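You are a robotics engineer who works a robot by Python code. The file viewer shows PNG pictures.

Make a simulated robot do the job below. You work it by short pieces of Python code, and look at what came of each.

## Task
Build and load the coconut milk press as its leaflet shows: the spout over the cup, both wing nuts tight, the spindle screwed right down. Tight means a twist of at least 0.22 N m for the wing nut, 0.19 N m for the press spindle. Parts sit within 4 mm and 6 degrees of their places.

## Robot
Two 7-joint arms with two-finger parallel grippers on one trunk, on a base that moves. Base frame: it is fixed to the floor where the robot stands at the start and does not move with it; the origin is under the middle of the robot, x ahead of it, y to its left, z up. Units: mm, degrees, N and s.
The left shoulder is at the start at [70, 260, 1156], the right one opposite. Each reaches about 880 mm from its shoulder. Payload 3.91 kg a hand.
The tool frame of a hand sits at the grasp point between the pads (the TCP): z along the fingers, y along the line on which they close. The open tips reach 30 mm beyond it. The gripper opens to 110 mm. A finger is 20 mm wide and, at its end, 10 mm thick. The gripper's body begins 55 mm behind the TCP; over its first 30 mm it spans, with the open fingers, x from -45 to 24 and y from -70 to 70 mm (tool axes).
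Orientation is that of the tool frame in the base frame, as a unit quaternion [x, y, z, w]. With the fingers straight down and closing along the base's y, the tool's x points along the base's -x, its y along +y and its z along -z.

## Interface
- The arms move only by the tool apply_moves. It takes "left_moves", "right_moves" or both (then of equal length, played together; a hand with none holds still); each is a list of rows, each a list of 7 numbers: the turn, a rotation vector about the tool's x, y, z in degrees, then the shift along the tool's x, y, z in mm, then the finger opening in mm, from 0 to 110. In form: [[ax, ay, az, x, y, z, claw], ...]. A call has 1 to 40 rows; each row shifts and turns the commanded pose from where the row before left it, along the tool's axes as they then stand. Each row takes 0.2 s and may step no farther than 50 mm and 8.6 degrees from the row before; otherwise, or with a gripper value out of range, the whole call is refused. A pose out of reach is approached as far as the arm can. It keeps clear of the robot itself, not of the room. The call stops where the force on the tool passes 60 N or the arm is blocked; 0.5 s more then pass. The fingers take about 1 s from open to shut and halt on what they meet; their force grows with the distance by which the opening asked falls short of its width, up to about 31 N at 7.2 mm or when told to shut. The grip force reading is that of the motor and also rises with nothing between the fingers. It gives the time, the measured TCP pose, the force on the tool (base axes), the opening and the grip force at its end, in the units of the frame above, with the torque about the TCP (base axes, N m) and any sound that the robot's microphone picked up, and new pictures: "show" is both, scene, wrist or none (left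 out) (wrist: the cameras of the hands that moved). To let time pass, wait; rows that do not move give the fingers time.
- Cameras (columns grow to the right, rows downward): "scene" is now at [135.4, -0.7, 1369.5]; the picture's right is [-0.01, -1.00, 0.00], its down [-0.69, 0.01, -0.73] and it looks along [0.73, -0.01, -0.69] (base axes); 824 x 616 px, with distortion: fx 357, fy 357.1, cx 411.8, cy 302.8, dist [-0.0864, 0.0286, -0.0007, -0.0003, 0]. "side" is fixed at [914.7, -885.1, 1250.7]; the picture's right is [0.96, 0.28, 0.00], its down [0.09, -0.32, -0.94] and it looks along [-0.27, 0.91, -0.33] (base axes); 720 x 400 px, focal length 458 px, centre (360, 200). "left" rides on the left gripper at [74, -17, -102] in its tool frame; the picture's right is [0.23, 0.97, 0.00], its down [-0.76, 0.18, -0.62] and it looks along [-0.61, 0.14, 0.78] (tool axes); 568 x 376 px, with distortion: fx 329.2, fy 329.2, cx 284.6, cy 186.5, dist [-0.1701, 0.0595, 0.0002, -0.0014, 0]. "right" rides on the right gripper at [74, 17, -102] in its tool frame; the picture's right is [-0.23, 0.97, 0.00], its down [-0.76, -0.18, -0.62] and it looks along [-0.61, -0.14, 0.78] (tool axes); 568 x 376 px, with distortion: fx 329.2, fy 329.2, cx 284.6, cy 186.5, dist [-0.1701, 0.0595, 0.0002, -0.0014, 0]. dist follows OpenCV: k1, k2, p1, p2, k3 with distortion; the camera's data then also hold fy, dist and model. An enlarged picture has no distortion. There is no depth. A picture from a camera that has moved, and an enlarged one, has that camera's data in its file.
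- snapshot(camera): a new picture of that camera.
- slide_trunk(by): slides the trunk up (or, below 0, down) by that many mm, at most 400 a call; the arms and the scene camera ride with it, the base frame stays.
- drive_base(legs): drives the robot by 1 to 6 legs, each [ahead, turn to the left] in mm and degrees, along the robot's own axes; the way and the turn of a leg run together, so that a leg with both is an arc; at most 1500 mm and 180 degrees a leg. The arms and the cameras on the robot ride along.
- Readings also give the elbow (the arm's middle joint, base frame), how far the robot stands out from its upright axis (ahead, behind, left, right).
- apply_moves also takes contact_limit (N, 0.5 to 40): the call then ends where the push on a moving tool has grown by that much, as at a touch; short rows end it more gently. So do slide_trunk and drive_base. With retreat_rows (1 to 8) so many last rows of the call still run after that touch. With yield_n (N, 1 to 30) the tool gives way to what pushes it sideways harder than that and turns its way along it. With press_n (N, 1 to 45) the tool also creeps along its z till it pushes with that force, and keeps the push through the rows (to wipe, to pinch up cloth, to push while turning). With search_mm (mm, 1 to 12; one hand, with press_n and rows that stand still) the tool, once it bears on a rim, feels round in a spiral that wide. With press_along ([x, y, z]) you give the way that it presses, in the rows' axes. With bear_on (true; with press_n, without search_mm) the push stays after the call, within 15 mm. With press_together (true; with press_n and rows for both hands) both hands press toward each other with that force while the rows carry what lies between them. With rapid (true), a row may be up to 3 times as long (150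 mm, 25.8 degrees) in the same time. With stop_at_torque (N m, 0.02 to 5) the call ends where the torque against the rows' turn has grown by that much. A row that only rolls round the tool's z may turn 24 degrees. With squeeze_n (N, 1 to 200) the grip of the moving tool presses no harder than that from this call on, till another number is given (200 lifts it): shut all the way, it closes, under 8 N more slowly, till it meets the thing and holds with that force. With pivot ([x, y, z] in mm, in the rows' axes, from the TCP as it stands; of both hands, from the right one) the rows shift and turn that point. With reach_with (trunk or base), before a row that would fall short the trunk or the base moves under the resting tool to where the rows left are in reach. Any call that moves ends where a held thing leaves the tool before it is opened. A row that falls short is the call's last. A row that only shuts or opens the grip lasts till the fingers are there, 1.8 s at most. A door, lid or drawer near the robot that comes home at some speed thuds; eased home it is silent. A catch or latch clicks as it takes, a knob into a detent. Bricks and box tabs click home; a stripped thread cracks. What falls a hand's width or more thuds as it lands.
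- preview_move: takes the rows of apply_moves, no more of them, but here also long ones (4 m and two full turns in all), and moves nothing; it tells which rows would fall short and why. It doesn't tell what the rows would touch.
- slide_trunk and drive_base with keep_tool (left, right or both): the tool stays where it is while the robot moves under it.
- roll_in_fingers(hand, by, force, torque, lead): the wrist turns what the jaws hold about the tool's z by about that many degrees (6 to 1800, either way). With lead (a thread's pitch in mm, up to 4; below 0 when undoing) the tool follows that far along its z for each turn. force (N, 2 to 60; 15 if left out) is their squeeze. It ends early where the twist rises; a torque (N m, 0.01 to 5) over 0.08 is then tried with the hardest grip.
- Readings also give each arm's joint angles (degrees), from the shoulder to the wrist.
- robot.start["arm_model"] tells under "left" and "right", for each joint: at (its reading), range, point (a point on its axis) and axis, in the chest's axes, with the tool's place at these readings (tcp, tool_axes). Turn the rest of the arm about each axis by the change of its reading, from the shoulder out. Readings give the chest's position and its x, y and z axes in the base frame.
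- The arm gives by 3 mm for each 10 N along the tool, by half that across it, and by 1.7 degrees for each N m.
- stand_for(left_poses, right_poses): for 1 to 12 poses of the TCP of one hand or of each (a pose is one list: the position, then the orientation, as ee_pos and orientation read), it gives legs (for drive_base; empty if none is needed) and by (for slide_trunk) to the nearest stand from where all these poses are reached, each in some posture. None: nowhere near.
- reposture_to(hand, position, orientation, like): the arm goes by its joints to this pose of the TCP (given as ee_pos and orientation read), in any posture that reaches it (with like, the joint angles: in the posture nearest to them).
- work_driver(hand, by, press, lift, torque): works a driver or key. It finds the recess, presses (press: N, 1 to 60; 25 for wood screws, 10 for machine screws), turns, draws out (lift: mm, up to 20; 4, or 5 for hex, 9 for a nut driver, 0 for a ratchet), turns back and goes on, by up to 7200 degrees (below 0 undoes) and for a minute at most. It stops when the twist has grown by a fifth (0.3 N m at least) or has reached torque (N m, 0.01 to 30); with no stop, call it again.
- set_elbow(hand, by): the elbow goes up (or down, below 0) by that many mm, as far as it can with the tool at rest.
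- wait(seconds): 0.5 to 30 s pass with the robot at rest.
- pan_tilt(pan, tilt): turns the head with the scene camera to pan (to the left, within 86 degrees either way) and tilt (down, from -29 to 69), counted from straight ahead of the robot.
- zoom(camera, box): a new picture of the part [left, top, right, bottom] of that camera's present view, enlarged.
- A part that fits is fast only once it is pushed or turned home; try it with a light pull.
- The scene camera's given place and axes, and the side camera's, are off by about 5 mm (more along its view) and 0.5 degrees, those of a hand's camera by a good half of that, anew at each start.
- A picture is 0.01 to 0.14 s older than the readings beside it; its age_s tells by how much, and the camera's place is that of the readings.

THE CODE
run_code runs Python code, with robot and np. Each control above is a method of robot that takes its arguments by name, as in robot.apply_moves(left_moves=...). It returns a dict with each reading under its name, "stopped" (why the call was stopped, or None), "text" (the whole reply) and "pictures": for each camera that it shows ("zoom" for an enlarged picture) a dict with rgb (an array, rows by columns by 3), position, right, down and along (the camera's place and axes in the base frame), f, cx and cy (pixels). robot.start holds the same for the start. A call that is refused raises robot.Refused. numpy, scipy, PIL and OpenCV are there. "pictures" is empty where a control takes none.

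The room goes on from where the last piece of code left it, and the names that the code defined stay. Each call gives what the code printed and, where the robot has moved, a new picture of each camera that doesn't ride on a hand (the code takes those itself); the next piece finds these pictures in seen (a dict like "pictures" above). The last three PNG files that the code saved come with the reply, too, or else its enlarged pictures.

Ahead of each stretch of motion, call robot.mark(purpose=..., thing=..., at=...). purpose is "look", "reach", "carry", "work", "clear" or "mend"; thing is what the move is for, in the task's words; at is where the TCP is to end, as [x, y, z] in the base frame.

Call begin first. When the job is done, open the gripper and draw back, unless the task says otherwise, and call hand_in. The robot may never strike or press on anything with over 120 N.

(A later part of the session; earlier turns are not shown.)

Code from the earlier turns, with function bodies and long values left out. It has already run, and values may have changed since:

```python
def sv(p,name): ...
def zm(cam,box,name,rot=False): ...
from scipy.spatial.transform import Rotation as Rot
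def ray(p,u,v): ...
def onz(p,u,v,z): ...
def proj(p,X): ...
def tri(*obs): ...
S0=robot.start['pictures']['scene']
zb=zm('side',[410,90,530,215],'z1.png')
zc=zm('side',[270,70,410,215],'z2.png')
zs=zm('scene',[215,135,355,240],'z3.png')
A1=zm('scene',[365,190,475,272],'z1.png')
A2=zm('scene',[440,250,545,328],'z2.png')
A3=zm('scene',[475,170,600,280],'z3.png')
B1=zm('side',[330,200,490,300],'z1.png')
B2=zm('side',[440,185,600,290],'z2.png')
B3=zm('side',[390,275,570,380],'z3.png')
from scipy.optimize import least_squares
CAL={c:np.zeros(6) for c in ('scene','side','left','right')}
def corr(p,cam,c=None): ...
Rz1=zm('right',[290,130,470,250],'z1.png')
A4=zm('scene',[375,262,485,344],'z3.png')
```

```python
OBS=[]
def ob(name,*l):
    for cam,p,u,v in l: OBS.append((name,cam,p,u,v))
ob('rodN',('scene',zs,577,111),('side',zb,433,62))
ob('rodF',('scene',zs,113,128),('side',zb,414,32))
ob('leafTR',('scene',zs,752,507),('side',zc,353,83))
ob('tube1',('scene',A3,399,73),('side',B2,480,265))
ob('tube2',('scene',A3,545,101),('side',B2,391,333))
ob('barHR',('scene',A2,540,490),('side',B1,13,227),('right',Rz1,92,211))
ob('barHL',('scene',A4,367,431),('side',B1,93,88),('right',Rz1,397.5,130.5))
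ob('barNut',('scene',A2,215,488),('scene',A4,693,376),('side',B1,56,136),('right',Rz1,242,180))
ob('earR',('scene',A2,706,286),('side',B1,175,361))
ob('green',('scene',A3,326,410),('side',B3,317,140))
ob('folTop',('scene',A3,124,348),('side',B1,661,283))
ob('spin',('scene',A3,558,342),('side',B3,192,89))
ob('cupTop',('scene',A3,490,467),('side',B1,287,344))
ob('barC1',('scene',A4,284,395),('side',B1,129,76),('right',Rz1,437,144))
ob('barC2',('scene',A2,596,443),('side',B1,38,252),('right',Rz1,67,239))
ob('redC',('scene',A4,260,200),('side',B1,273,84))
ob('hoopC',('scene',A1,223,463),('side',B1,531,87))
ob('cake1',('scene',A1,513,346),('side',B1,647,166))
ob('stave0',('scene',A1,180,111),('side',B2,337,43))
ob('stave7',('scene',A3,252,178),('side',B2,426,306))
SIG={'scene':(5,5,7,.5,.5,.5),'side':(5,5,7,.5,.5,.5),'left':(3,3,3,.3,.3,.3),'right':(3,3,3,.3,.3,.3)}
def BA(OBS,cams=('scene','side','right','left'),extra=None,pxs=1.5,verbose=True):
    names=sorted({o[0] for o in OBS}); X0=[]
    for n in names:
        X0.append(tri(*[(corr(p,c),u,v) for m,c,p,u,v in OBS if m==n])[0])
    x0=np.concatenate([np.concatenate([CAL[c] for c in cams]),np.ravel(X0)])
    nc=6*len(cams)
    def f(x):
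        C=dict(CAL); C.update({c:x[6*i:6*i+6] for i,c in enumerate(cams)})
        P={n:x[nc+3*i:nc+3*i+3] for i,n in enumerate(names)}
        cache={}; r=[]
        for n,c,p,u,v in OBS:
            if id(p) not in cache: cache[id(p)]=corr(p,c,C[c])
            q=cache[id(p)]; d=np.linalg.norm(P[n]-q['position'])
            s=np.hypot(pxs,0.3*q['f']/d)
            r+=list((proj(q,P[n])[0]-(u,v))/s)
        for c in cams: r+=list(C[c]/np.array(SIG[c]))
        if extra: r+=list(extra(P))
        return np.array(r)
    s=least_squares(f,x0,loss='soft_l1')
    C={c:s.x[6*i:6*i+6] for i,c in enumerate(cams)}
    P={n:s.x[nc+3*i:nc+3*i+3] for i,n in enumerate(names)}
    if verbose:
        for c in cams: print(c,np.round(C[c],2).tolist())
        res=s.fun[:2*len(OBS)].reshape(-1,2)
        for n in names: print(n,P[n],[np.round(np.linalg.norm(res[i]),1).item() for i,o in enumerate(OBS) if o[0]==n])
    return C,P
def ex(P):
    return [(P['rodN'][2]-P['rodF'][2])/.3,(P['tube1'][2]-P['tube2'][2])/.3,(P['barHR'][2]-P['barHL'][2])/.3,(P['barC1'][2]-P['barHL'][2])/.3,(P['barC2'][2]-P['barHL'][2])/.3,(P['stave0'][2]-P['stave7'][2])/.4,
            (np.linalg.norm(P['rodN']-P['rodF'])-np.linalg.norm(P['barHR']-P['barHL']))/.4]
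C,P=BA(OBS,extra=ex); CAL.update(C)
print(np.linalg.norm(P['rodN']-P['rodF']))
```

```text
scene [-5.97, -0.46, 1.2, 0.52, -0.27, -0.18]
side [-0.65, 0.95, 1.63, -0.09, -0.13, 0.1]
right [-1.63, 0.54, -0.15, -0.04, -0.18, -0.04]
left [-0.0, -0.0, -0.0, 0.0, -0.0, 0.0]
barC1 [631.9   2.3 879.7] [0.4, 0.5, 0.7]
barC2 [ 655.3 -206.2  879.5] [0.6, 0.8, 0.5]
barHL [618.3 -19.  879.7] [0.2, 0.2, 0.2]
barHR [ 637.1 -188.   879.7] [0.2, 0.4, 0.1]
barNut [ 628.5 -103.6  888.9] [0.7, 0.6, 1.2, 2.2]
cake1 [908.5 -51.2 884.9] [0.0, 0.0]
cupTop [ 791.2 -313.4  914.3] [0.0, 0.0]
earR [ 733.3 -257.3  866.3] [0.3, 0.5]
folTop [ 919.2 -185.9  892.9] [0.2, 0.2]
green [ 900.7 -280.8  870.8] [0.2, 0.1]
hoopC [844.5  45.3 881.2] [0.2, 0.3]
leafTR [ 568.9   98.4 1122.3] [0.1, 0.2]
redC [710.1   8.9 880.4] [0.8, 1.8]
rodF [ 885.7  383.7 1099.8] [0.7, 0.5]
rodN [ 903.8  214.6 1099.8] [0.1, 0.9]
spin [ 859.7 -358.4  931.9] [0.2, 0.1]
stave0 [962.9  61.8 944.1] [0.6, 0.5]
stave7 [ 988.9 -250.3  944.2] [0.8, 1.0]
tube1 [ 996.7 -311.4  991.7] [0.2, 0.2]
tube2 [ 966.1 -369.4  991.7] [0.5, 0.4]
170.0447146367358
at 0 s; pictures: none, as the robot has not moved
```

```python
def cz(p,cam,u,v,z): return onz(corr(p,cam),u,v,z)
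def atxy(p,cam,u,v,xy):
    o,d=ray(corr(p,cam),u,v); t=((np.array(xy[:2])-o[:2])@d[:2])/(d[:2]@d[:2]); return o+t*d
def T(*obs): return tri(*[(corr(p,c),u,v) for c,p,u,v in obs])
print('rodN foot',atxy(zb,'side',412,295,P['rodN']),'rodF foot',atxy(zb,'side',398,238,P['rodF']),'thread end',atxy(zb,'side',430,94,P['rodN']))
print('tube foot',atxy(B3,'side',500,343,P['tube2']))
print('bar bottom',atxy(A4,'scene',299,529,cz(A4,'scene',299,483,879.7)),cz(A4,'scene',299,483,879.7))
for z in (858,862,866): print('ring',z,cz(zb,'side',268,324,z), cz(zb,'side',233,324,z),cz(zb,'side',304,324,z))
zt=924
print('block',[cz(zb,'side',*uv,zt) for uv in [(315,229),(477,236),(512,310),(316,303)]])
print('plate',[cz(zb,'side',*uv,862) for uv in [(231,290),(220,372)]])
print('wall foot',[cz(B2,'side',*uv,858) for uv in [(400,20),(490,220),(580,398)]])
print('wall foot',cz(zb,'side',525,256,858))
print('wall foot scene',[cz(A1,'scene',*uv,858) for uv in [(10,216),(780,183)]],cz(A3,'scene',590,232,858))
print('tray rim',T(('scene',A2,346,389),('side',B1,81,240)))
zz=884
for uv in [(346,389),(545,392),(660,303),(622,186),(469,107),(297,104),(179,179),(191,300)]: print(cz(A2,'scene',*uv,zz))
print('earL',cz(A2,'scene',104,276,866.3))
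print('leaflet',cz(S0,'scene',91,433,860),cz(S0,'scene',360,418,860))
print('stave w',cz(A1,'scene',144,112,944),cz(A1,'scene',217,110,944))
print('hoop',[cz(A1,'scene',*uv,881) for uv in [(157,563),(292,561),(381,501),(374,424),(287,379),(161,381),(70,431),(65,509)]])
print('hoop in',[cz(A1,'scene',*uv,881) for uv in [(168,538),(278,537),(341,494),(340,435),(273,398),(174,400),(105,441),(103,500)]])
print('red',[cz(A4,'scene',*uv,880.4) for uv in [(258,333),(402,292),(453,199),(393,114),(261,80),(128,112),(65,200),(114,292)]])
print('cake',cz(A1,'scene',426,360,882),cz(A1,'scene',601,360,882))
print('green',cz(A3,'scene',260,410,870),cz(A3,'scene',392,415,870))
print('cup',cz(B1,'side',213,344,914),cz(B1,'side',361,344,914))
```

```text
rodN foot [904.4 214.6 924.8] rodF foot [887.  383.7 924.9] thread end [ 903.9  214.6 1076. ]
tube foot [ 967.1 -369.5  860.2]
bar bottom [599.9  -1.5 862.5] [599.9  -1.4 879.7]
ring 858 [787.3 319.7 858. ] [758.6 311.4 858. ] [816.9 328.3 858. ]
ring 862 [788.6 307.4 862. ] [760.2 299.2 862. ] [817.8 315.9 862. ]
ring 866 [789.9 295.1 866. ] [761.8 287.  866. ] [818.8 303.5 866. ]
block [array([815.2, 398.8, 924. ]), array([952.3, 412.9, 924. ]), array([975.8, 199.1, 924. ]), array([836.7, 176.8, 924. ])]
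plate [array([744. , 397.8, 862. ]), array([767.8, 178. , 862. ])]
wall foot [array([1021.8,  396.6,  858. ]), array([1049.9,   45.2,  858. ]), array([1069. , -142.1,  858. ])]
wall foot [1005.5  608.2  858. ]
wall foot scene [array([1044.5,  134.8,  858. ]), array([1069. , -164.6,  858. ])] [1096.  -474.4  858. ]
tray rim (array([ 668.3, -152.3,  870.5]), array([13.9, 13.9]))
[ 671.  -143.3  884. ]
[ 669.6 -195.2  884. ]
[ 705.4 -233.8  884. ]
[ 756.8 -235.1  884. ]
[ 794.7 -198.5  884. ]
[ 796.4 -147.9  884. ]
[ 760.5 -109.1  884. ]
[ 707.1 -106.6  884. ]
earL [738.5 -87.1 866.3]
leaflet [386.7 510.  860. ] [421.4  86.4 860. ]
stave w [961.6  74.  944. ] [963.   49.2 944. ]
hoop [array([791.3,  63.9, 881. ]), array([792.2,  22.3, 881. ]), array([823.8,  -5.5, 881. ]), array([867.2,  -3.6, 881. ]), array([894.3,  25.5, 881. ]), array([893.3,  67.9, 881. ]), array([863.5,  96.3, 881. ]), array([819.8,  94.5, 881. ])]
hoop in [array([804.2,  61.2, 881. ]), array([804.6,  26.9, 881. ]), array([827.6,   7.2, 881. ]), array([860.9,   7.6, 881. ]), array([882.8,  30. , 881. ]), array([881.7,  63. , 881. ]), array([857.7,  84.4, 881. ]), array([824.6,  82.8, 881. ])]
red [array([654.5,   9.1, 880.4]), array([670.7, -30.1, 880.4]), array([709.6, -46. , 880.4]), array([748.2, -30.3, 880.4]), array([764.5,   8.5, 880.4]), array([749.4,  47.6, 880.4]), array([709.6,  63.9, 880.4]), array([670.9,  48.4, 880.4])]
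cake [904.3 -21.6 882. ] [904.1 -81.  882. ]
green [ 901.9 -250.3  870. ] [ 897.4 -311.2  870. ]
cup [ 765.5 -320.5  914. ] [ 816.7 -305.5  914. ]
at 0 s; pictures: none, as the robot has not moved
```

```python
AM=robot.start['arm_model']
def rotm(a,t):
    a=np.array(a,float);a/=np.linalg.norm(a);K=np.array([[0,-a[2],a[1]],[a[2],0,-a[0]],[-a[1],a[0],0]])
    return np.eye(3)+np.sin(t)*K+(1-np.cos(t))*K@K
def fk(h,q,full=False):
    m=AM[h];R=np.eye(3);t=np.zeros(3);pts=[];axs=[]
    for i in range(7):
        p=np.array(m['point'][i]);a=np.array(m['axis'][i])
        pts.append(R@p+t);axs.append(R@a)
        Ri=rotm(a,np.radians(q[i]-m['at'][i]))
        t=R@(p-Ri@p)+t;R=R@Ri
    pos=R@np.array(m['tcp'])+t;Rt=R@np.array(m['tool_axes']).T
    return (pos,Rt,np.array(pts),np.array(axs)) if full else (pos,Rt)
def ik(h,pos,R,q0,it=80,w=0.3):
    lo,hi=np.array(AM[h]['range']).T;q=np.array(q0,float);mid=(lo+hi)/2
    for k in range(it):
        p,Rt,pts,axs=fk(h,q,True)
        e=np.concatenate([pos-p,200*Rot.from_matrix(R@Rt.T).as_rotvec()])
        J=np.concatenate([np.cross(axs,p-pts).T,200*axs.T])
        if np.linalg.norm(e)<0.2 and k>25: break
        Jp=J.T@np.linalg.inv(J@J.T+100*np.eye(6))
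        s=(q-mid)/((hi-lo)/2); g=-w*0.2*s**5 if k<it-15 else np.zeros(7)
        en=np.linalg.norm(e); dq=Jp@(e*min(1,80/max(en,1e-9)))+(np.eye(7)-np.linalg.pinv(J)@J)@g
        q=np.clip(q+np.degrees(dq),lo,hi)
    p,Rt=fk(h,q); e=np.concatenate([pos-p,200*Rot.from_matrix(R@Rt.T).as_rotvec()])
    return q,np.linalg.norm(e)
def Rz(a): return rotm([0,0,1],np.radians(a))
RD=np.diag([-1.,1,-1])
def Rdown(yaw): return Rz(yaw)@RD   # yaw 0: camera on the robot side (-x), closing along y
def tochest(pos,R,st):
    bx,by,hd,cz_=st; Rc=Rz(hd); return Rc.T@(np.array(pos,float)-[bx,by,cz_]),Rc.T@R
for h in ('left','right'):
    p,R,pts,axs=fk(h,[0,0,0,2,0,0,0],True); print(h,p,R,pts,axs,sep='\n')
for q in ([0,90,0,2,0,0,0],[90,0,0,2,0,0,0],[90,0,0,90,0,0,0]):
    p,R,pts,axs=fk('right',q,True); print(q,p,pts[3],pts[5])
```

```text
left
[  87.2  260.1 -878.7]
[[-1.  0.  0.]
 [ 0.  1.  0.]
 [-0.  0. -1.]]
[[  69.8  187.8    0.1]
 [  69.8  260.2    0.1]
 [  69.8  260.1 -113.4]
 [ 100.7  260.  -378.3]
 [  77.8  260.1 -611.4]
 [  80.6  260.  -688.8]
 [  82.4  260.1 -743.8]]
[[ 0. -1.  0.]
 [ 1.  0.  0.]
 [-0. -0.  1.]
 [-0. -1. -0.]
 [ 1. -0.  0.]
 [-0. -1. -0.]
 [-0. -0.  1.]]
right
[  87.3 -260.2 -878.7]
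[[-1. -0.  0.]
 [-0.  1. -0.]
 [-0. -0. -1.]]
[[  69.8 -187.8    0.1]
 [  69.8 -260.1    0.1]
 [  69.7 -260.1 -113.4]
 [ 100.8 -260.2 -378.3]
 [  78.  -260.2 -611.3]
 [  80.7 -260.3 -688.8]
 [  82.6 -260.2 -743.8]]
[[ 0. -1.  0.]
 [-1.  0. -0.]
 [ 0.  0. -1.]
 [ 0. -1.  0.]
 [-1. -0. -0.]
 [ 0. -1. -0.]
 [ 0. -0. -1.]]
[0, 90, 0, 2, 0, 0, 0] [   87.2 -1138.9     0.2] [ 100.8 -638.5    0.2] [  80.5 -949.     0.3]
[90, 0, 0, 2, 0, 0, 0] [ 948.6 -260.2   17.6] [ 448.2 -260.2   31.1] [ 758.7 -260.3   11. ]
[90, 0, 0, 90, 0, 0, 0] [ 479.2 -260.2  530.7] [ 448.2 -260.2   31.1] [ 479.2 -260.2  340.7]
at 0 s; pictures: none, as the robot has not moved
```

```python
zf=zm('scene',[345,560,485,616],'z1.png')
import itertools,time
key={'cup':(791,-313,915),'spout':(815,-171,895),'red':(710,9,893),'st0':(963,62,955),'st7':(989,-250,955),'cake2':(690,-370,895),'tube1':(997,-311,990),'tube2':(966,-369,990),'bar':(628,-104,893),'nut2':(1010,-55,893),'nut1':(915,-385,893),'spin':(860,-358,945),
     'Pcup':(789,300,920),'Pred':(895,299,960),'Pst':(935,305,1020),'PrF':(886,384,1100),'PrFhi':(886,384,1230),'Psp':(895,299,1170)}
def elbowup_seed(): return [60,70,-100,40,-20,60,0]
t=time.time()
for st in [(130,0,66,1250),(130,0,75,1250)]:
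    print(st)
    for k,p in key.items():
        pc,Rc=tochest(p,Rdown(0),st); best=None
        for s7 in (-120,0,120):
            q0=elbowup_seed(); q0[6]=s7
            q,e=ik('right',pc,Rc,q0)
            if best is None or e<best[1]-0.2: best=(q,e)
            if e<0.3: break
        q,e=best; pts=fk('right',q,True)[2]
        el=Rz(st[2])@pts[3]+[st[0],st[1],st[3]]
        print(k,np.round(q),round(e,1),el)
print(time.time()-t)
```

```text
(130, 0, 66, 1250)
cup [  43.  123. -114.   97.  -23.   17.  136.] 0.0 [ 646.8 -298.3 1375.1]
spout [ 41. 113. -94. 104. -38.   6. 149.] 0.0 [ 691.2 -262.9 1340.9]
red [  66.   96.  -93.  128.  -68.  -14. -172.] 9.1 [ 739.6 -203.5 1251.9]
st0 [ 89.  76. -96.  55. -84.   4. 135.] 0.1 [ 774.1  -75.9 1244.4]
st7 [  18.   87. -145.    7.   76.   52. -129.] 0.1 [ 735.3 -206.4 1205. ]
cake2 [  46.  127. -135.  105.   -7.   10.  129.] 0.0 [ 614.6 -322.7 1382.7]
tube1 [  30.   94. -140.   20.   52.   65. -159.] 0.0 [ 731.9 -219.  1246.1]
tube2 [  35.  100. -146.   31.   45.   60. -172.] 0.0 [ 719.8 -238.9 1273.8]
bar [ 21. 111. -88. 142. -26. -28. 170.] 0.0 [ 713.8 -224.3 1349.9]
nut2 [  73.   72. -100.   22.  -74.   22.  110.] 0.0 [ 772.4  -56.1 1201.8]
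nut1 [  58.  105. -135.   52.  -19.   45.  132.] 0.0 [ 704.8 -261.9 1271.6]
spin [  46.  119. -111.   77.  -31.   32.  127.] 0.0 [ 661.  -293.5 1353.7]
Pcup [ 104.   49. -132.   82.  -60.   13. -170.] 0.0 [ 749.4   90.1 1292.6]
Pred [  90.   45. -100.   37.  -84.    8.  149.] 0.2 [ 737.1  124.6 1246.2]
Pst [ 100.   33. -147.   25.  -69.   54.  154.] 33.9 [ 704.1  177.4 1282.9]
PrF [ 112.   23. -147.   32.  -61.   68.  169.] 146.0 [ 654.3  214.3 1358.5]
PrFhi [ 135.   19. -147.   47.  -53.   83.  172.] 313.6 [ 604.2  164.8 1491. ]
Psp [ 120.   31. -147.   35.  -84.   54.  146.] 65.1 [ 683.5  159.2 1395. ]
(130, 0, 75, 1250)
cup [  50.  128. -132.   92.  -14.   21.  134.] 0.0 [ 653.  -253.1 1375.4]
spout [  40.  120. -112.  103.  -20.   11.  150.] 0.0 [ 700.6 -197.9 1369.1]
red [ 51. 110. -93. 130. -50. -14. 172.] 26.5 [ 733.7 -169.7 1309.7]
st0 [ 47.  91. -56.  60. -83.   5. 135.] 0.0 [ 772.   -72.5 1249.3]
st7 [  24.  101. -138.   43.   39.   50. -172.] 0.0 [ 751.5 -137.2 1285.8]
cake2 [  58.  139. -145.   98.  -12.   15.  123.] 0.0 [ 589.7 -305.4 1370.9]
tube1 [  59.  104. -142.   28.  -22.   67.  134.] 0.0 [ 739.7 -167.5 1265.6]
tube2 [  68.  109. -147.   28.  -18.   68.  132.] 34.8 [ 722.3 -198.8 1266.5]
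bar [  19.  115. -112.  140.    1.  -26.  155.] 0.0 [ 727.  -145.4 1375. ]
nut2 [ 37.  86. -69.  32. -69.  25. 115.] 0.0 [ 772.9  -58.1 1214.9]
nut1 [  88.  114. -147.   33.  -38.   51.  111.] 61.2 [ 705.2 -223.9 1228.9]
spin [  55.  125. -131.   70.  -24.   37.  126.] 0.0 [ 665.2 -253.2 1346.6]
Pcup [ 106.   66. -129.   90.  -66.    7. -172.] 0.0 [ 768.6   83.7 1278.9]
Pred [ 91.  64. -98.  54. -84.   5. 156.] 0.2 [ 764.3  104.7 1248.7]
Pst [ 103.   53. -124.   32.  -84.   24.  143.] 1.3 [ 739.8  163.5 1289.4]
PrF [ 111.   37. -147.   28.  -84.   47.  149.] 9.7 [ 685.3  234.6 1336. ]
PrFhi [ 109.   42.   14.    2.  -67. -115.  103.] 41.9 [ 713.8  177.1 1368.1]
Psp [ 133.   49. -147.   50.  -84.   36.  152.] 50.8 [ 718.5  129.4 1409.9]
6.6859447956085205
at 0 s; pictures: z1.png
```

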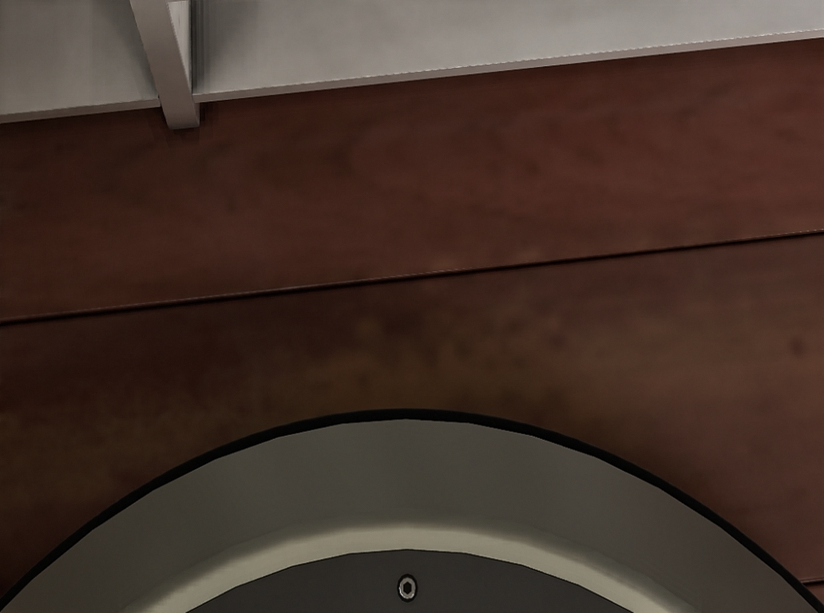

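```python
c=corr(zf,'scene')
pts=[(0,594),(100,516),(250,438),(410,408),(560,432),(700,500),(823,603)]
for z in (50,100,150,200,250):
    Q=np.array([onz(c,u,v,z) for u,v in pts]); print(z,np.round(np.hypot(Q[:,0],Q[:,1]),1))
print('cab',onz(c,185,128,0))
# analytic sweep (right arm; left by mirror): tool vertical, W = joint-6 point from the shoulder, chest axes
L1=np.hypot(378.3,31);E1=np.array([31.,0,-378.3])
p0,R0,pp,aa=fk('right',[0,0,0,0,0,0,0],True); F0=pp[4]-pp[3]; print(F0,pp[5]-pp[4],p0-pp[5],aa[4])
def Ry(t): return rotm([0,1,0],t)
def sols(W,tz=np.array([0,0,-1.]),n=72):
    # free parameter: direction of the joint-6 axis round the tool's axis; then solve joint 6 by sign changes
    out=[]
    e1=np.cross(tz,[0,1,0.]);e1/=np.linalg.norm(e1);e2=np.cross(tz,e1)
    ph=np.linspace(0,2*np.pi,n,endpoint=False)[:,None]; q6=np.radians(np.linspace(-115,115,116))[None,:]
    a6=np.cos(ph)[...,None]*e1+np.sin(ph)[...,None]*e2   # = -y of link frame
    yl=-a6+0*q6[...,None]; z6=-tz; x6=np.cross(yl,z6)
    # link5 frame = link6 rotated by -q6 about a6
    cq,sq=np.cos(q6)[...,None],np.sin(q6)[...,None]
    z5=z6*cq+x6*sq; x5=x6*cq-z6*sq
    P5=W+77.5*z5; d=np.linalg.norm(P5,axis=-1)
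    # elbow angle from the distance
    q4g=np.radians(np.linspace(2,144,400))
    Fx=F0[0]*np.cos(q4g)-F0[2]*np.sin(q4g);Fz=F0[0]*np.sin(q4g)+F0[2]*np.cos(q4g)
    Vx,Vz=E1[0]+Fx,E1[2]+Fz; dg=np.hypot(Vx,Vz); i0=np.argmax(dg)
    q4=np.interp(d,dg[i0:][::-1],q4g[i0:][::-1],left=np.nan,right=np.nan)
    want=np.interp(q4,q4g,Vx*np.cos(q4g)+Vz*np.sin(q4g))
    g=(P5*x5).sum(-1)-want
    for i,j in zip(*np.where(g[:,:-1]*g[:,1:]<0)):
        t=g[i,j]/(g[i,j]-g[i,j+1]); mix=lambda A:A[i,j]*(1-t)+A[i,j+1]*t
        P,x,y5,zz,Q4=mix(P5),mix(x5),yl[i,0],mix(z5),mix(q4); x/=np.linalg.norm(x)
        z4=-(P-(P@x)*x); z4/=np.linalg.norm(z4)
        vz=-np.interp(Q4,q4g,Vx)*np.sin(Q4)+np.interp(Q4,q4g,Vz)*np.cos(Q4)
        if vz>0: z4=-z4
        y4=np.cross(z4,x); q5=-np.arctan2(y5@z4,y5@y4)
        R3=np.stack([x,y4,z4],1)@Ry(Q4)
        a,b,cc=Rot.from_matrix(R3).as_euler('YXZ')
        for A,B,Cc in ((a,b,cc),(a+np.pi,np.pi-b,cc+np.pi)):
            q=np.degrees([-A,-B,-Cc,Q4,q5,q6[0,j]*(1-t)+q6[0,j+1]*t]); q=(q+180)%360-180
            out.append(np.r_[q,R3@E1])
    return np.array(out).reshape(-1,9)
lo,hi=np.array(AM['right']['range']).T
def margin(s): 
    m=np.minimum(s[:,:6]-lo[:6],hi[:6]-s[:,:6]); m[:,3]-=10; return m.min(1)
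W=np.array([500,-300,-100.]); s=sols(W); m=margin(s); b=s[np.argmax(m)]; print(b,m.max()); print(fk('right',list(b[:6])+[0],True)[2][5]-[69.8,-260.1,0],fk('right',list(b[:6])+[0])[1][:,2])
```

```text
50 [302.7 299.1 297.9 298.9 299.9 301.6 303.2]
100 [295.3 292.4 291.6 292.8 293.5 294.6 295.4]
150 [287.9 285.6 285.4 286.6 287.1 287.6 287.7]
200 [280.6 278.9 279.2 280.5 280.7 280.7 280.1]
250 [273.3 272.2 273.  274.3 274.3 273.8 272.5]
cab [429.5 125.5   0. ]
[ -31.    -0.  -232.1] [ -0.   -0.  -77.5] [   0.    0. -190.] [-1. -0. -0.]
[ 101.4   14.1  123.2   62.6   61.9   25.8  356.8 -117.5   54.7] 22.139217669847426
[ 500.2 -300.1 -100. ] [ 0. -0. -1.]
at 0 s; pictures: none, as the robot has not moved
```

```python
def best(h,p,st,tz=(0,0,-1.),branch='up'):
    bx,by,hd,zc_=st; tz=np.array(tz,float)
    W=Rz(hd).T@(np.array(p,float)-190*tz-[bx,by,zc_]); t=Rz(hd).T@tz
    if h=='left': W[1]*=-1; t[1]*=-1
    W=W-[69.8,-260.1,0]
    s=sols(W,t,n=48)
    if branch=='up': s=s[s[:,2]<-20]
    elif branch=='dn': s=s[s[:,2]>=-20]
    if len(s)==0: return -99,None
    m=margin(s); return m.max(),s[np.argmax(m)]
K2=['cup','red','st0','st7','tube1','tube2','bar','nut2','nut1','Pcup','Pred','Pst','PrF','PrFhi','Psp']
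print(K2)
t=time.time()
for h,sg in (('right',1),('left',-1)):
  for by in (-60,0,60,120):
    for hd in (50,65,80,95):
        bx=138-0.08*by
        M=np.array([[best(h,key[k],(bx,by,sg*hd,zc_))[0] for k in K2] for zc_ in (1250,1340,1425)])
        print(h,by,sg*hd,np.round(M.max(0)).astype(int).tolist(),'fixed',np.round(M.min(1)))
print(time.time()-t)
```

```text
['cup', 'red', 'st0', 'st7', 'tube1', 'tube2', 'bar', 'nut2', 'nut1', 'Pcup', 'Pred', 'Pst', 'PrF', 'PrFhi', 'Psp']
right -60 50 [46, 30, 13, 20, 17, 32, 20, 5, 39, 15, -99, -99, -99, -99, -99] fixed [-99. -99. -99.]
right -60 65 [46, 31, 26, 41, 40, 44, 15, 20, 44, 27, 7, -21, -30, -32, 6] fixed [-99. -99. -99.]
right -60 80 [28, 26, 39, 33, 23, 20, 12, 47, 17, 29, 22, 14, 7, 5, 7] fixed [-99.  -3. -99.]
right -60 95 [18, 15, 45, 15, -99, -99, 14, 17, 9, 42, 37, 32, 23, 22, 32] fixed [-99. -99. -99.]
right 0 50 [40, 28, 19, 17, 15, 28, 20, 9, 40, 23, -13, -99, -99, -99, -14] fixed [-99. -99. -99.]
right 0 65 [41, 29, 31, 42, 36, 37, 16, 22, 23, 31, 21, 2, -6, -9, 10] fixed [-99. -99. -99.]
right 0 80 [29, 14, 47, 17, 16, 10, 2, 46, 18, 31, 29, 23, 13, 6, 14] fixed [ -5. -99. -99.]
right 0 95 [4, 30, 42, -99, -99, -99, 28, 20, -99, 44, 45, 41, 30, 29, 34] fixed [-99. -99. -99.]
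right 60 50 [46, 31, 22, 8, 6, 19, 20, 7, 21, 28, 14, -19, -22, -24, 11] fixed [-99. -26. -99.]
right 60 65 [35, 28, 32, 36, 14, 9, 20, 19, 16, 32, 27, 19, 16, 8, 7] fixed [ -6. -99. -99.]
right 60 80 [19, 15, 47, 15, -99, -99, 25, 39, -99, 35, 31, 24, 11, 10, 19] fixed [-99. -99. -99.]
right 60 95 [4, 34, 28, -99, -99, -99, 22, 20, -99, 34, 44, 49, 38, 29, 32] fixed [-99. -99. -99.]
right 120 50 [47, 34, 21, -4, -99, -99, 23, 3, 5, 28, 19, 3, 3, -4, 14] fixed [-99. -99. -99.]
right 120 65 [34, 16, 37, 4, -99, -99, 12, 16, -99, 31, 28, 24, 14, 5, 7] fixed [-99. -99. -99.]
right 120 80 [14, 19, 46, -99, -99, -99, 31, 14, -99, 40, 37, 30, 18, 15, 30] fixed [-99. -99. -99.]
right 120 95 [-25, 36, 24, -99, -99, -99, 19, -99, -99, 42, 45, 48, 39, 25, 27] fixed [-99. -99. -99.]
left -60 -50 [28, 32, 30, -24, -99, -99, 25, 5, -99, 43, 47, 40, 43, 31, 34] fixed [-99. -99. -99.]
left -60 -65 [31, 26, 39, 12, -10, -12, 18, 21, 9, 44, 41, 35, 29, 27, 35] fixed [-99. -17. -99.]
left -60 -80 [34, 15, 46, 23, 12, 13, 15, 47, 28, 22, 19, 18, 16, 9, 17] fixed [-99. -99. -99.]
left -60 -95 [45, 23, 19, 45, 40, 38, 13, 18, 36, 2, 9, -99, -99, -99, 10] fixed [-99. -99. -99.]
left 0 -50 [21, 33, 24, -99, -99, -99, 27, -9, -99, 38, 40, 33, 43, 28, 33] fixed [-99. -99. -99.]
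left 0 -65 [31, 29, 38, -13, -99, -99, 23, 18, -31, 40, 43, 47, 32, 28, 30] fixed [-99. -99. -99.]
left 0 -80 [32, 14, 44, 12, -2, -5, 18, 33, 13, 23, 19, 23, 18, 19, 19] fixed [ -99. -107.  -99.]
left 0 -95 [42, 32, 23, 42, 28, 20, 17, 21, 23, 12, 13, 12, -22, -23, 11] fixed [-99. -99. -99.]
left 60 -50 [0, 35, 22, -99, -99, -99, 25, -99, -99, 46, 34, 30, 41, 27, 32] fixed [-99. -99. -99.]
left 60 -65 [24, 31, 33, -99, -99, -99, 29, 8, -99, 45, 42, 50, 38, 26, 29] fixed [-99. -99. -99.]
left 60 -80 [32, 24, 47, -9, -99, -99, 22, 19, -19, 24, 33, 26, 19, 16, 22] fixed [-99. -99. -99.]
left 60 -95 [36, 17, 28, 21, 3, -2, 19, 39, 8, 17, 13, 15, 10, 4, 8] fixed [ -6. -99. -99.]
left 120 -50 [-99, 29, 17, -99, -99, -99, 26, -99, -99, 37, 30, 22, 40, 26, 26] fixed [-99. -99. -99.]
left 120 -65 [15, 32, 28, -99, -99, -99, 32, -13, -99, 42, 54, 49, 34, 22, 30] fixed [-99. -99. -99.]
left 120 -80 [23, 30, 45, -99, -99, -99, 28, 10, -99, 37, 36, 40, 21, 19, 30] fixed [-99. -99. -99.]
left 120 -95 [36, 17, 38, -7, -99, -99, 23, 35, -99, 24, 17, 17, 9, 10, 11] fixed [-99. -99. -99.]
19.075938940048218
at 0 s; pictures: none, as the robot has not moved
```

```python
print(K2)
for by,hd in ((-60,82),(-80,86),(-100,86),(-100,90),(-130,94),(-100,94)):
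    bx=138-0.08*by
    for zc_ in (1200,1270,1340,1400):
        print(by,hd,zc_,[int(best('right',key[k],(bx,by,hd,zc_))[0]) for k in K2])
st=(146,-100,90,1300)
for k in K2:
    m,s=best('right',key[k],st)
    if s is None: print(k,None); continue
    sh=Rz(st[2])@[69.8,-260.1,0]+[st[0],st[1],st[3]]
    R=Rz(st[2])@fk('right',list(s[:6])+[0])[1]
    print(k,int(m),np.round(s[:6]),'elbow',sh+Rz(st[2])@s[6:],'yaw at j7=0',np.degrees(np.arctan2(-R[1,0],-R[0,0])).round())
```

```text
['cup', 'red', 'st0', 'st7', 'tube1', 'tube2', 'bar', 'nut2', 'nut1', 'Pcup', 'Pred', 'Pst', 'PrF', 'PrFhi', 'Psp']
-60 82 1200 [12, -1, 32, 30, 25, 17, -99, 42, 20, 3, 9, 11, 5, 6, 2]
-60 82 1270 [17, 4, 40, 25, 12, 14, -6, 46, 18, 15, 12, 8, 1, 8, 6]
-60 82 1340 [6, 13, 37, 18, 19, 20, -99, 33, 16, 26, 20, 13, 7, 4, 8]
-60 82 1400 [22, -2, 34, 13, 8, 6, 12, 19, -99, 27, 27, 14, 10, 1, 9]
-80 86 1200 [7, -31, 34, 27, 19, 12, -99, 40, 17, 3, 14, 14, 7, 9, 5]
-80 86 1270 [6, 5, 38, 21, 14, 13, -6, 46, 17, 8, 8, 10, 6, 10, 9]
-80 86 1340 [13, 13, 46, 19, 20, 19, -9, 35, 13, 22, 19, 15, 5, 7, 12]
-80 86 1400 [19, -2, 38, 15, 7, 5, -4, 18, -99, 32, 25, 14, 9, 6, 13]
-100 86 1200 [9, -1, 31, 27, 26, 21, -99, 41, 15, 4, 13, 12, 7, 6, 5]
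-100 86 1270 [8, 5, 39, 25, 15, 11, -7, 47, 16, 9, 10, 6, 5, 9, 7]
-100 86 1340 [22, 13, 40, 19, 19, 18, -99, 35, 16, 22, 18, 8, 1, 7, 9]
-100 86 1400 [20, 0, 36, 16, 18, 17, 11, 20, 10, 32, 23, 5, -2, 5, 13]
-100 90 1200 [5, 0, 32, 24, 14, 8, -99, 41, 14, 10, 18, 18, 11, 11, 9]
-100 90 1270 [5, 5, 39, 19, 14, 12, -6, 45, 15, 18, 13, 13, 10, 13, 12]
-100 90 1340 [17, 14, 48, 16, 20, 17, -99, 33, 13, 23, 21, 12, 6, 10, 16]
-100 90 1400 [16, 0, 48, 15, -99, -99, -5, 16, -99, 28, 28, 10, 5, 10, 17]
-130 94 1200 [0, -99, 33, 22, 12, 9, -99, 40, 10, 16, 22, 21, 13, 11, 12]
-130 94 1270 [1, 6, 38, 20, 13, 11, -6, 39, 14, 13, 12, 13, 13, 14, 15]
-130 94 1340 [11, 14, 47, 16, 19, 16, -99, 30, 11, 25, 19, 6, 5, 13, 19]
-130 94 1400 [21, 4, 35, 14, 8, 9, 3, 13, -99, 34, 24, 6, -3, 13, 21]
-100 94 1200 [2, 0, 30, 22, 9, 8, -99, 34, 11, 22, 26, 24, 14, 15, 14]
-100 94 1270 [0, 5, 38, 13, 14, 16, -4, 13, 13, 15, 18, 20, 16, 17, 18]
-100 94 1340 [13, 14, 45, 19, 11, 9, -11, 23, 9, 25, 18, 12, 11, 13, 23]
-100 94 1400 [16, 22, 49, 14, -99, -99, 1, 7, -99, 35, 28, 15, 10, 16, 25]
cup 7 [ -27.   81. -139.   86.   76.   -7.] elbow [ 776.5  -87.5 1240.2] yaw at j7=0 -180.0
red 9 [  96.  121. -128.  124.  -64.  -21.] elbow [ 743.9 -199.  1262.1] yaw at j7=0 -180.0
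st0 43 [ 15. 104. -72.  71. -38.  28.] elbow [ 780.8  -36.  1360.5] yaw at j7=0 165.0
st7 16 [152. 122. -67.  32.  63. -98.] elbow [ 741.4 -124.  1148.8] yaw at j7=0 -75.0
tube1 17 [139. 122. -50.  30.  40. -98.] elbow [ 739.  -163.6 1175.8] yaw at j7=0 -60.0
tube2 16 [132. 125. -42.  28.  42. -97.] elbow [ 726.3 -195.5 1180.7] yaw at j7=0 -67.0
bar -2 [  81.  133. -140.  137.  -40.  -32.] elbow [ 694.5 -276.4 1316.6] yaw at j7=0 165.0
nut2 41 [ -2.  94. -98.  53.  12.  40.] elbow [ 785.6  -34.5 1295.5] yaw at j7=0 -172.0
nut1 15 [141. 131. -39.  28.  52. -85.] elbow [ 705.5 -193.9 1133.8] yaw at j7=0 -82.0
Pcup 20 [  97.   75. -127.   82.  -61.    6.] elbow [ 765.2   92.7 1296.6] yaw at j7=0 -172.0
Pred 17 [  97.   71. -127.   53.  -66.   20.] elbow [ 756.4  116.  1299.9] yaw at j7=0 165.0
Pst 10 [  99.   62. -136.   29.  -74.   35.] elbow [ 731.2  165.4 1309.5] yaw at j7=0 150.0
PrF 10 [-54. 136. -24.  57.  -5.  57.] elbow [ 677.5  201.  1430.3] yaw at j7=0 -142.0
PrFhi 12 [-52. 135. -42.  34.  58.  76.] elbow [ 688.6  183.  1437.3] yaw at j7=0 -90.0
Psp 15 [-31. 131. -22.  68. -41.  52.] elbow [ 698.2  119.7 1490.5] yaw at j7=0 -173.0
at 0 s; pictures: none, as the robot has not moved
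```

```python
print(K2)
for by,hd in ((-60,-70),(-90,-66),(-90,-72),(-120,-66),(-120,-72),(-90,-78)):
    bx=138-0.08*by
    for zc_ in (1200,1270,1340,1400):
        print(by,hd,zc_,[int(best('left',key[k],(bx,by,hd,zc_))[0]) for k in K2])
def fam(h,p,st,tz=(0,0,-1.),mn=5):
    bx,by,hd,zc_=st; tz=np.array(tz,float)
    W=Rz(hd).T@(np.array(p,float)-190*tz-[bx,by,zc_]); t=Rz(hd).T@tz
    if h=='left': W[1]*=-1; t[1]*=-1
    s=sols(W-[69.8,-260.1,0],t,n=72); m=margin(s); s=s[m>mn]; m=m[m>mn]
    E=s[:,6:]+[69.8,-260.1,0]
    if h=='left': E[:,1]*=-1
    E=E@Rz(hd).T+[bx,by,zc_]
    return s[:,:6],m,E
st=(145,-90,-72,1300)
for k in ('Pred','PrF','st7','tube1','red'):
    s,m,E=fam('left',key[k],st,mn=0); print(k)
    o=np.argsort(s[:,4])
    for i in o[::max(1,len(o)//9)]: print('  ',np.round(s[i]),int(m[i]),np.round(E[i]))
```

```text
['cup', 'red', 'st0', 'st7', 'tube1', 'tube2', 'bar', 'nut2', 'nut1', 'Pcup', 'Pred', 'Pst', 'PrF', 'PrFhi', 'Psp']
-60 -70 1200 [10, -2, 32, 10, 4, 1, -99, 25, 14, 18, 25, 28, 24, 19, 15]
-60 -70 1270 [16, -1, 39, 15, -6, -6, -7, 20, 20, 24, 27, 31, 25, 21, 18]
-60 -70 1340 [20, 13, 47, 17, -8, -5, -99, 23, 8, 13, 18, 20, 26, 24, 22]
-60 -70 1400 [31, -2, 49, 10, -10, -13, 13, 15, -17, 14, 26, 16, 15, 25, 25]
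-90 -66 1200 [5, -1, 33, 8, 4, -1, -99, 20, 16, 22, 28, 30, 25, 19, 18]
-90 -66 1270 [12, 3, 39, 11, -2, -1, -7, 18, 18, 25, 30, 35, 28, 23, 20]
-90 -66 1340 [25, 13, 46, 17, -1, -1, -99, 23, 13, 15, 17, 21, 25, 26, 25]
-90 -66 1400 [27, 0, 39, 12, -9, -7, 11, 14, -7, 15, 29, 13, 14, 28, 28]
-90 -72 1200 [1, -7, 31, 18, 11, 6, -99, 39, 13, 13, 22, 28, 15, -99, 18]
-90 -72 1270 [5, 5, 38, 11, 11, 10, -8, 18, 20, 13, 24, 21, 13, 13, 18]
-90 -72 1340 [25, 13, 45, 23, 11, 12, -99, 28, 26, 22, 17, 17, 9, 15, 19]
-90 -72 1400 [25, 22, 49, 19, 4, 8, -7, 20, 12, 23, 13, 19, 15, 13, 22]
-120 -66 1200 [0, 0, 32, 11, 6, 3, -99, 26, 15, 19, 27, 31, 22, -99, 20]
-120 -66 1270 [11, 5, 40, 10, 10, 12, -8, 20, 22, 21, 27, 29, 20, 19, 22]
-120 -66 1340 [22, 14, 48, 19, 10, 13, -29, 25, 23, 14, 17, 16, 11, 23, 24]
-120 -66 1400 [28, 1, 2, 20, 6, 5, 10, 17, 12, 28, 16, 14, 16, 20, 27]
-120 -72 1200 [4, -99, 31, 22, 13, 8, -99, 42, 10, 12, 24, 18, 0, -99, 21]
-120 -72 1270 [6, 7, 37, 9, 8, 8, -9, 29, 19, 11, 19, 12, 9, -99, 21]
-120 -72 1340 [26, 15, 45, 22, 15, 17, -49, 30, 28, 14, 16, 18, 14, 0, 22]
-120 -72 1400 [27, 15, 48, 27, 14, 20, 2, 21, 22, 21, 15, 7, 9, 9, 24]
-90 -78 1200 [11, -99, 32, 30, 20, 13, -99, 41, 9, 8, 20, 10, -6, -99, 19]
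-90 -78 1270 [15, 7, 38, 16, 10, 7, -9, 47, 18, 7, 17, 10, 7, -99, 18]
-90 -78 1340 [25, 15, 45, 23, 16, 17, -99, 34, 27, 8, 17, 18, 13, -5, 18]
-90 -78 1400 [29, 1, 30, 25, 16, 17, 10, 21, 24, 18, 16, 5, 8, 7, 19]
Pred
   [ 105.  116. -108.   15.  -83.    3.] 1 [ 709.  158. 1256.]
   [  92.  120. -120.   36.  -72.   22.] 12 [ 688.  185. 1278.]
   [  82.  120. -127.   47.  -57.   32.] 19 [ 685.  190. 1306.]
   [  72.  119. -134.   54.  -40.   39.] 13 [ 689.  184. 1331.]
   [  63.  117. -140.   58.  -20.   42.] 6 [ 698.  171. 1348.]
   [ -22.   46.  119.   60.    0. -109.] 5 [ 656.  113. 1077.]
   [ 156.  134.  -69.   57.   27. -109.] 5 [ 658.  118. 1084.]
   [ -28.   51.  104.   47.   57. -110.] 5 [ 677.  122. 1111.]
   [ 152.  124.  -75.   36.   72. -106.] 8 [ 698.  117. 1138.]
   [-28.  65. 125.  21.  81. -86.] 2 [ 727.  108. 1189.]
PrF
   [ 113.  121.   -5.   23.  -53. -108.] 7 [ 665.  205. 1254.]
   [ 122.  121.  -13.   33.  -44. -112.] 2 [ 672.  192. 1225.]
   [ 127.  121.  -20.   39.  -32. -114.] 1 [ 674.  185. 1209.]
   [ 130.  122.  -27.   43.  -20. -114.] 0 [ 675.  180. 1198.]
   [ 131.  123.  -33.   45.   -8. -114.] 0 [ 675.  178. 1193.]
   [  51.  122. -147.   45.    2.   64.] 0 [ 677.  180. 1397.]
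   [ 130.  123.  -40.   45.   11. -114.] 0 [ 675.  178. 1194.]
   [ 129.  123.  -44.   42.   23. -114.] 1 [ 678.  178. 1200.]
   [ 126.  122.  -46.   38.   35. -113.] 1 [ 683.  177. 1212.]
   [ 122.  119.  -45.   31.   46. -112.] 3 [ 692.  173. 1231.]
st7
   [  44.   49.   55.   32.  -82. -105.] 1 [ 754. -148. 1147.]
   [  84.   68. -106.   40.  -74.   15.] 10 [ 788. -132. 1274.]
   [  40.   40.   61.   50.  -59. -112.] 3 [ 722. -171. 1100.]
   [  36.   37.   55.   59.  -34. -111.] 4 [ 706. -171. 1078.]
   [  32.   37.   47.   63.   -7. -110.] 4 [ 701. -165. 1068.]
   [  32.   39.   34.   60.   27. -111.] 4 [ 707. -159. 1074.]
   [103.  45. 138.  57.  41.  36.] 8 [ 761. -227. 1333.]
   [  36.   43.   20.   50.   58. -112.] 3 [ 723. -167. 1100.]
   [ 90.  43. 118.  44.  69.  20.] 14 [ 757. -238. 1284.]
   [  49.   44.   14.   32.   82. -105.] 2 [ 736. -204. 1146.]
tube1
   [ 58.  52.  28.  20. -72. -92.] 7 [ 769. -173. 1206.]
   [  52.   46.   44.   32.  -65. -104.] 10 [ 752. -185. 1166.]
   [  49.   43.   47.   40.  -55. -108.] 6 [ 740. -193. 1145.]
   [  45.   39.   45.   50.  -32. -109.] 5 [ 723. -200. 1118.]
   [  42.   39.   37.   55.   -7. -109.] 5 [ 717. -198. 1107.]
   [  42.   40.   27.   53.   20. -109.] 5 [ 719. -198. 1110.]
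   [  45.   41.   19.   49.   38. -109.] 5 [ 724. -204. 1123.]
   [  48.   42.   14.   44.   50. -109.] 6 [ 728. -212. 1136.]
   [  52.   42.   11.   37.   60. -107.] 8 [ 732. -224. 1154.]
   [  59.   41.   11.   27.   69. -100.] 14 [ 734. -242. 1182.]
red
   [  90.  123. -127.  124.  -58.  -20.] 9 [ 669.  205. 1283.]
   [  28.  109. -104.  125.  -16.  -17.] 8 [ 748.   86. 1380.]
   [129.  66. 120. 125.  24. -18.] 9 [ 787.  -69. 1368.]
   [-51. 114. -60. 125.  24. -18.] 9 [ 787.  -69. 1368.]
   [ 82.  48. 126. 124.  68. -21.] 10 [ 769. -200. 1248.]
at 0 s; pictures: none, as the robot has not moved
```

```python
def bestup(h,p,st,tz=(0,0,-1.)):
    s,m,E=fam(h,p,st,tz,mn=-40)
    k=(s[:,2]<-40)&(s[:,5]>-60)&(s[:,0]>0)
    if not k.any(): return -99,None,None
    i=np.where(k)[0][np.argmax(m[k])]; return m[i],s[i],E[i]
key['PrN']=(904,215,1100)
K3=['cup','red','st0','st7','tube2','nut2','nut1','spin','Pred','Pst','PrF','PrN','Psp']; print(K3)
res=[]
for h,sg,hds in (('left',-1,(55,62,69,76)),('right',1,(80,88,96))):
  for by in (-150,-100,-50,0):
    for hd in hds:
        bx=138-0.08*by
        M=np.array([[bestup(h,key[k],(bx,by,sg*hd,zc_))[0] for k in K3] for zc_ in (1330,1410)])
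        print(h,by,sg*hd,M[0].astype(int).tolist(),M[1].astype(int).tolist())
r=robot.preview_move(left_moves=[[0,0,0,-200,300,100,110],[0,0,0,-100,100,0,110]]); print(r)
```

```text
['cup', 'red', 'st0', 'st7', 'tube2', 'nut2', 'nut1', 'spin', 'Pred', 'Pst', 'PrF', 'PrN', 'Psp']
left -150 -55 [23, 14, 18, 16, -3, 19, 13, 21, 45, 35, 34, 31, 28] [27, 25, 33, 3, -17, -2, -22, 26, 31, 23, 17, 39, 35]
left -150 -62 [19, 13, 37, 19, 15, 26, 24, 18, 6, 12, 10, 27, 26] [29, -1, 41, 18, 8, 11, 11, 27, -99, -99, -18, 36, 31]
left -150 -69 [25, 14, 44, 20, 18, 30, 27, 21, -9, -20, -99, 26, 26] [35, 3, 45, 27, 23, 17, 26, 27, -99, -99, -99, 28, 26]
left -150 -76 [22, 16, 31, 19, 15, 36, 25, 16, -30, -99, -99, 20, 11] [34, 5, 23, 33, 24, 16, 34, 32, -99, -99, -99, 22, 4]
left -100 -55 [24, -26, 17, 0, -27, 14, -19, 21, 45, 43, 35, 30, 26] [27, 25, 32, -99, -99, -99, -99, 26, 6, 21, 41, 39, 32]
left -100 -62 [21, 12, 22, 16, -6, 23, 9, 20, 33, 36, 33, 28, 24] [27, 16, 37, 5, -18, 6, -99, 26, 18, -7, 15, 34, 30]
left -100 -69 [22, 12, 46, 20, 12, 27, 25, 21, 16, 11, 12, 27, 21] [31, 4, 5, 18, 4, 16, 6, 27, -23, -29, -5, 33, 25]
left -100 -76 [16, 13, 43, 22, 17, 34, 26, 19, 0, -11, -12, 22, 20] [36, 3, 37, 26, 18, 18, 20, 29, -99, -99, -99, 23, 21]
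left -50 -55 [21, 15, 19, -23, -99, 5, -99, 18, 45, 43, 32, 31, 25] [28, 27, 32, -99, -99, -99, -99, -1, 20, 35, 40, 36, 32]
left -50 -62 [21, 12, 15, -2, -99, 18, -99, 22, 42, 40, 30, 28, 22] [28, 24, 36, -99, -99, -99, -99, 22, 23, 43, 31, 36, 28]
left -50 -69 [21, 11, 43, 14, -13, 24, 3, 23, 22, 28, 26, 23, 23] [29, -3, 43, 2, -99, 11, -99, 28, 12, -3, 20, 33, 27]
left -50 -76 [26, 13, 43, 22, 3, 29, 18, 20, 19, 12, 14, 24, 17] [33, 1, 47, 13, -5, 16, -3, 29, -7, -17, 0, 25, 20]
left 0 -55 [23, 18, 18, -99, -99, -8, -99, -15, 45, 34, 31, 29, 24] [22, 30, 28, -99, -99, -99, -99, -99, 24, 27, 38, 24, 31]
left 0 -62 [23, -24, 20, -99, -99, 7, -99, 12, 41, 40, 28, 30, 22] [30, 27, 32, -99, -99, -99, -99, -8, 50, 48, 37, 36, 28]
left 0 -69 [24, 2, 28, -6, -99, 19, -99, 21, 36, 36, 25, 24, 18] [30, 4, 37, -99, -99, -99, -99, 15, 19, 32, 27, 31, 26]
left 0 -76 [26, 12, 45, 7, -22, 25, -7, 21, 22, 26, 19, 24, 19] [32, 2, 4, -5, -99, 9, -99, 27, 16, 5, 21, 33, 22]
right -150 80 [19, -16, 18, 45, 24, 29, 19, 18, 0, -23, -99, 7, -18] [8, 27, 32, 6, 4, 17, 11, 14, -20, -99, -99, 14, -3]
right -150 88 [6, 10, -9, 18, 17, 36, 15, 11, 17, -10, -25, 0, -3] [4, 25, 39, -18, -14, 16, -25, 8, 5, -13, -20, 11, 6]
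right -150 96 [0, 13, 46, 6, -8, -30, -5, 3, 19, -1, -19, -32, -6] [-2, 3, 7, -99, -99, -99, -99, 3, 17, 3, -8, 3, 3]
right -100 80 [14, -6, 21, 31, 13, 31, 15, 15, 20, -3, -19, 6, 0] [6, 15, 35, -32, -23, 18, -99, 13, 11, -8, -14, 12, 7]
right -100 88 [5, 12, 43, 6, -9, -6, -11, 8, 18, 11, -6, -7, -1] [3, 23, 43, -99, -99, 13, -99, 8, 25, 7, 2, 5, 6]
right -100 96 [0, 13, 43, -14, -99, -30, -99, 2, 17, 13, 2, 32, -13] [-2, 3, 22, -99, -99, -99, -99, 4, 31, 19, 12, 37, -2]
right -50 80 [10, 12, 3, 3, -13, 33, -21, 14, 19, 14, 5, -4, 0] [6, -2, 35, -99, -99, 14, -99, 13, 29, 15, 13, 11, 7]
right -50 88 [2, 13, 45, -15, -99, 28, -99, 8, 17, 11, 3, -99, -6] [0, 2, 5, -99, -99, -99, -99, 11, 30, 24, 14, 3, 0]
right -50 96 [-4, 14, 41, -99, -99, -99, -99, 6, 17, 6, 0, 30, -99] [-4, 9, 10, -99, -99, -99, -99, -23, 33, 24, 11, 37, -99]
right 0 80 [8, 12, 40, -20, -99, 33, -99, 14, 19, 12, 9, -13, -5] [5, 1, 41, -99, -99, -99, -99, -1, 29, 21, 14, 7, 5]
right 0 88 [1, 13, 43, -99, -99, -99, -99, 3, 18, 10, 4, 30, -18] [0, 3, 48, -99, -99, -99, -99, -31, 31, 25, 10, 38, -8]
right 0 96 [-3, 12, 28, -99, -99, -99, -99, -28, 35, 25, -6, 28, 25] [-2, 0, 13, -99, -99, -99, -99, -99, 38, 26, 2, 35, 32]
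{'stopped': None, 'text': 'left hand would fall short: row 1, 2 (row 1: joint 1, 7 at its end (1 is at the shoulder); short by 332.0 mm and 0.0 degrees; another posture of the arm reaches the last pose; with reach_with the robot looks for a place from which the rows are in reach)', 'left hand would fall short': 'row 1, 2 (row 1: joint 1, 7 at its end (1 is at the shoulder); short by 332.0 mm and 0.0 degrees; another posture of the arm reaches the last pose; with reach_with the robot looks for a place from which the rows are in reach)', 'pictures': {}}
at 0 s; pictures: scene, side
```

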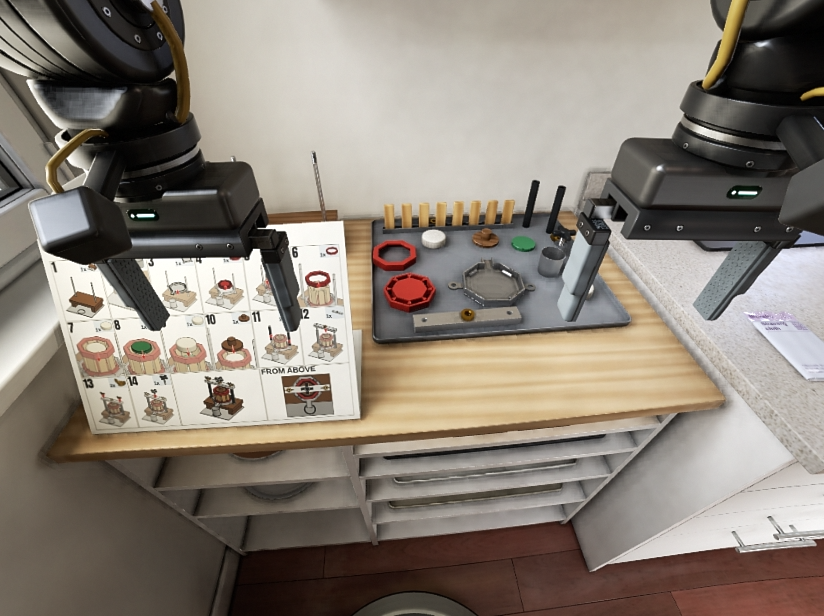

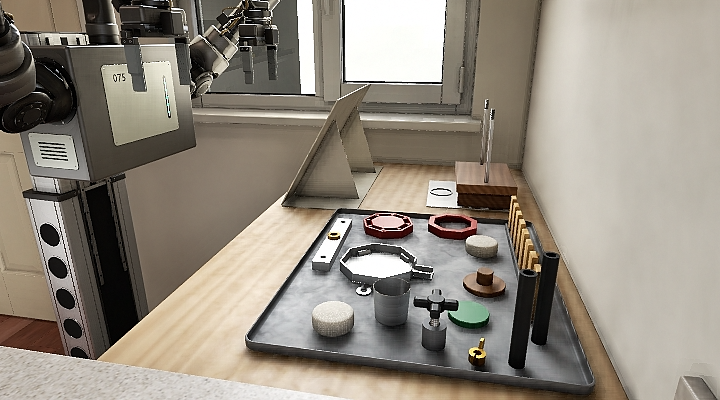

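```python
robot.mark(purpose='look',thing='room above and to the right of the table',at=[348.7,166.5,1181.6])
r=robot.pan_tilt(pan=-30,tilt=12); S1=r['pictures']['scene']; print(r['text'])
```

```text
time: 1.4
left_ee_pos: [348.7, 166.5, 1181.6]
left_orientation: [-0.001, 1.0, 0.0, 0.001]
left_contact_force: [-0.7, 0.4, -1.0]
left_moment: [-0.03, -0.01, -0.01]
left_opening: 109.8
left_finger_force: 0.0
left_joint angles: [140.3, 28.5, -89.9, 126.2, -80.8, 49.7, -167.9]
left_elbow: [291.4, 413.9, 1424.8]
right_ee_pos: [342.6, -180.7, 1201.8]
right_orientation: [0.0, 1.0, 0.001, 0.001]
right_contact_force: [-0.2, 0.3, -0.6]
right_moment: [-0.03, 0.05, 0.0]
right_opening: 110.1
right_finger_force: 0.1
right_joint angles: [143.9, 30.4, -91.0, 125.7, -81.9, 52.9, -171.1]
right_elbow: [272.8, -424.4, 1429.0]
trunk travel left (down, up): [-666.0, 274.0]
robot x, y, heading: [-1.3, 3.3, -0.0]
stands out: [399.0, 284.0, 474.0, 487.0]
chest position: [1.4, -0.7, 1156.9]
chest axes: [[1.0, 0.0, -0.0002], [0.0, 1.0, 0.0], [0.0002, 0.0, 1.0]]
head pan, tilt: [-30.1, 12.1]
at 1 s; pictures: scene, side
```

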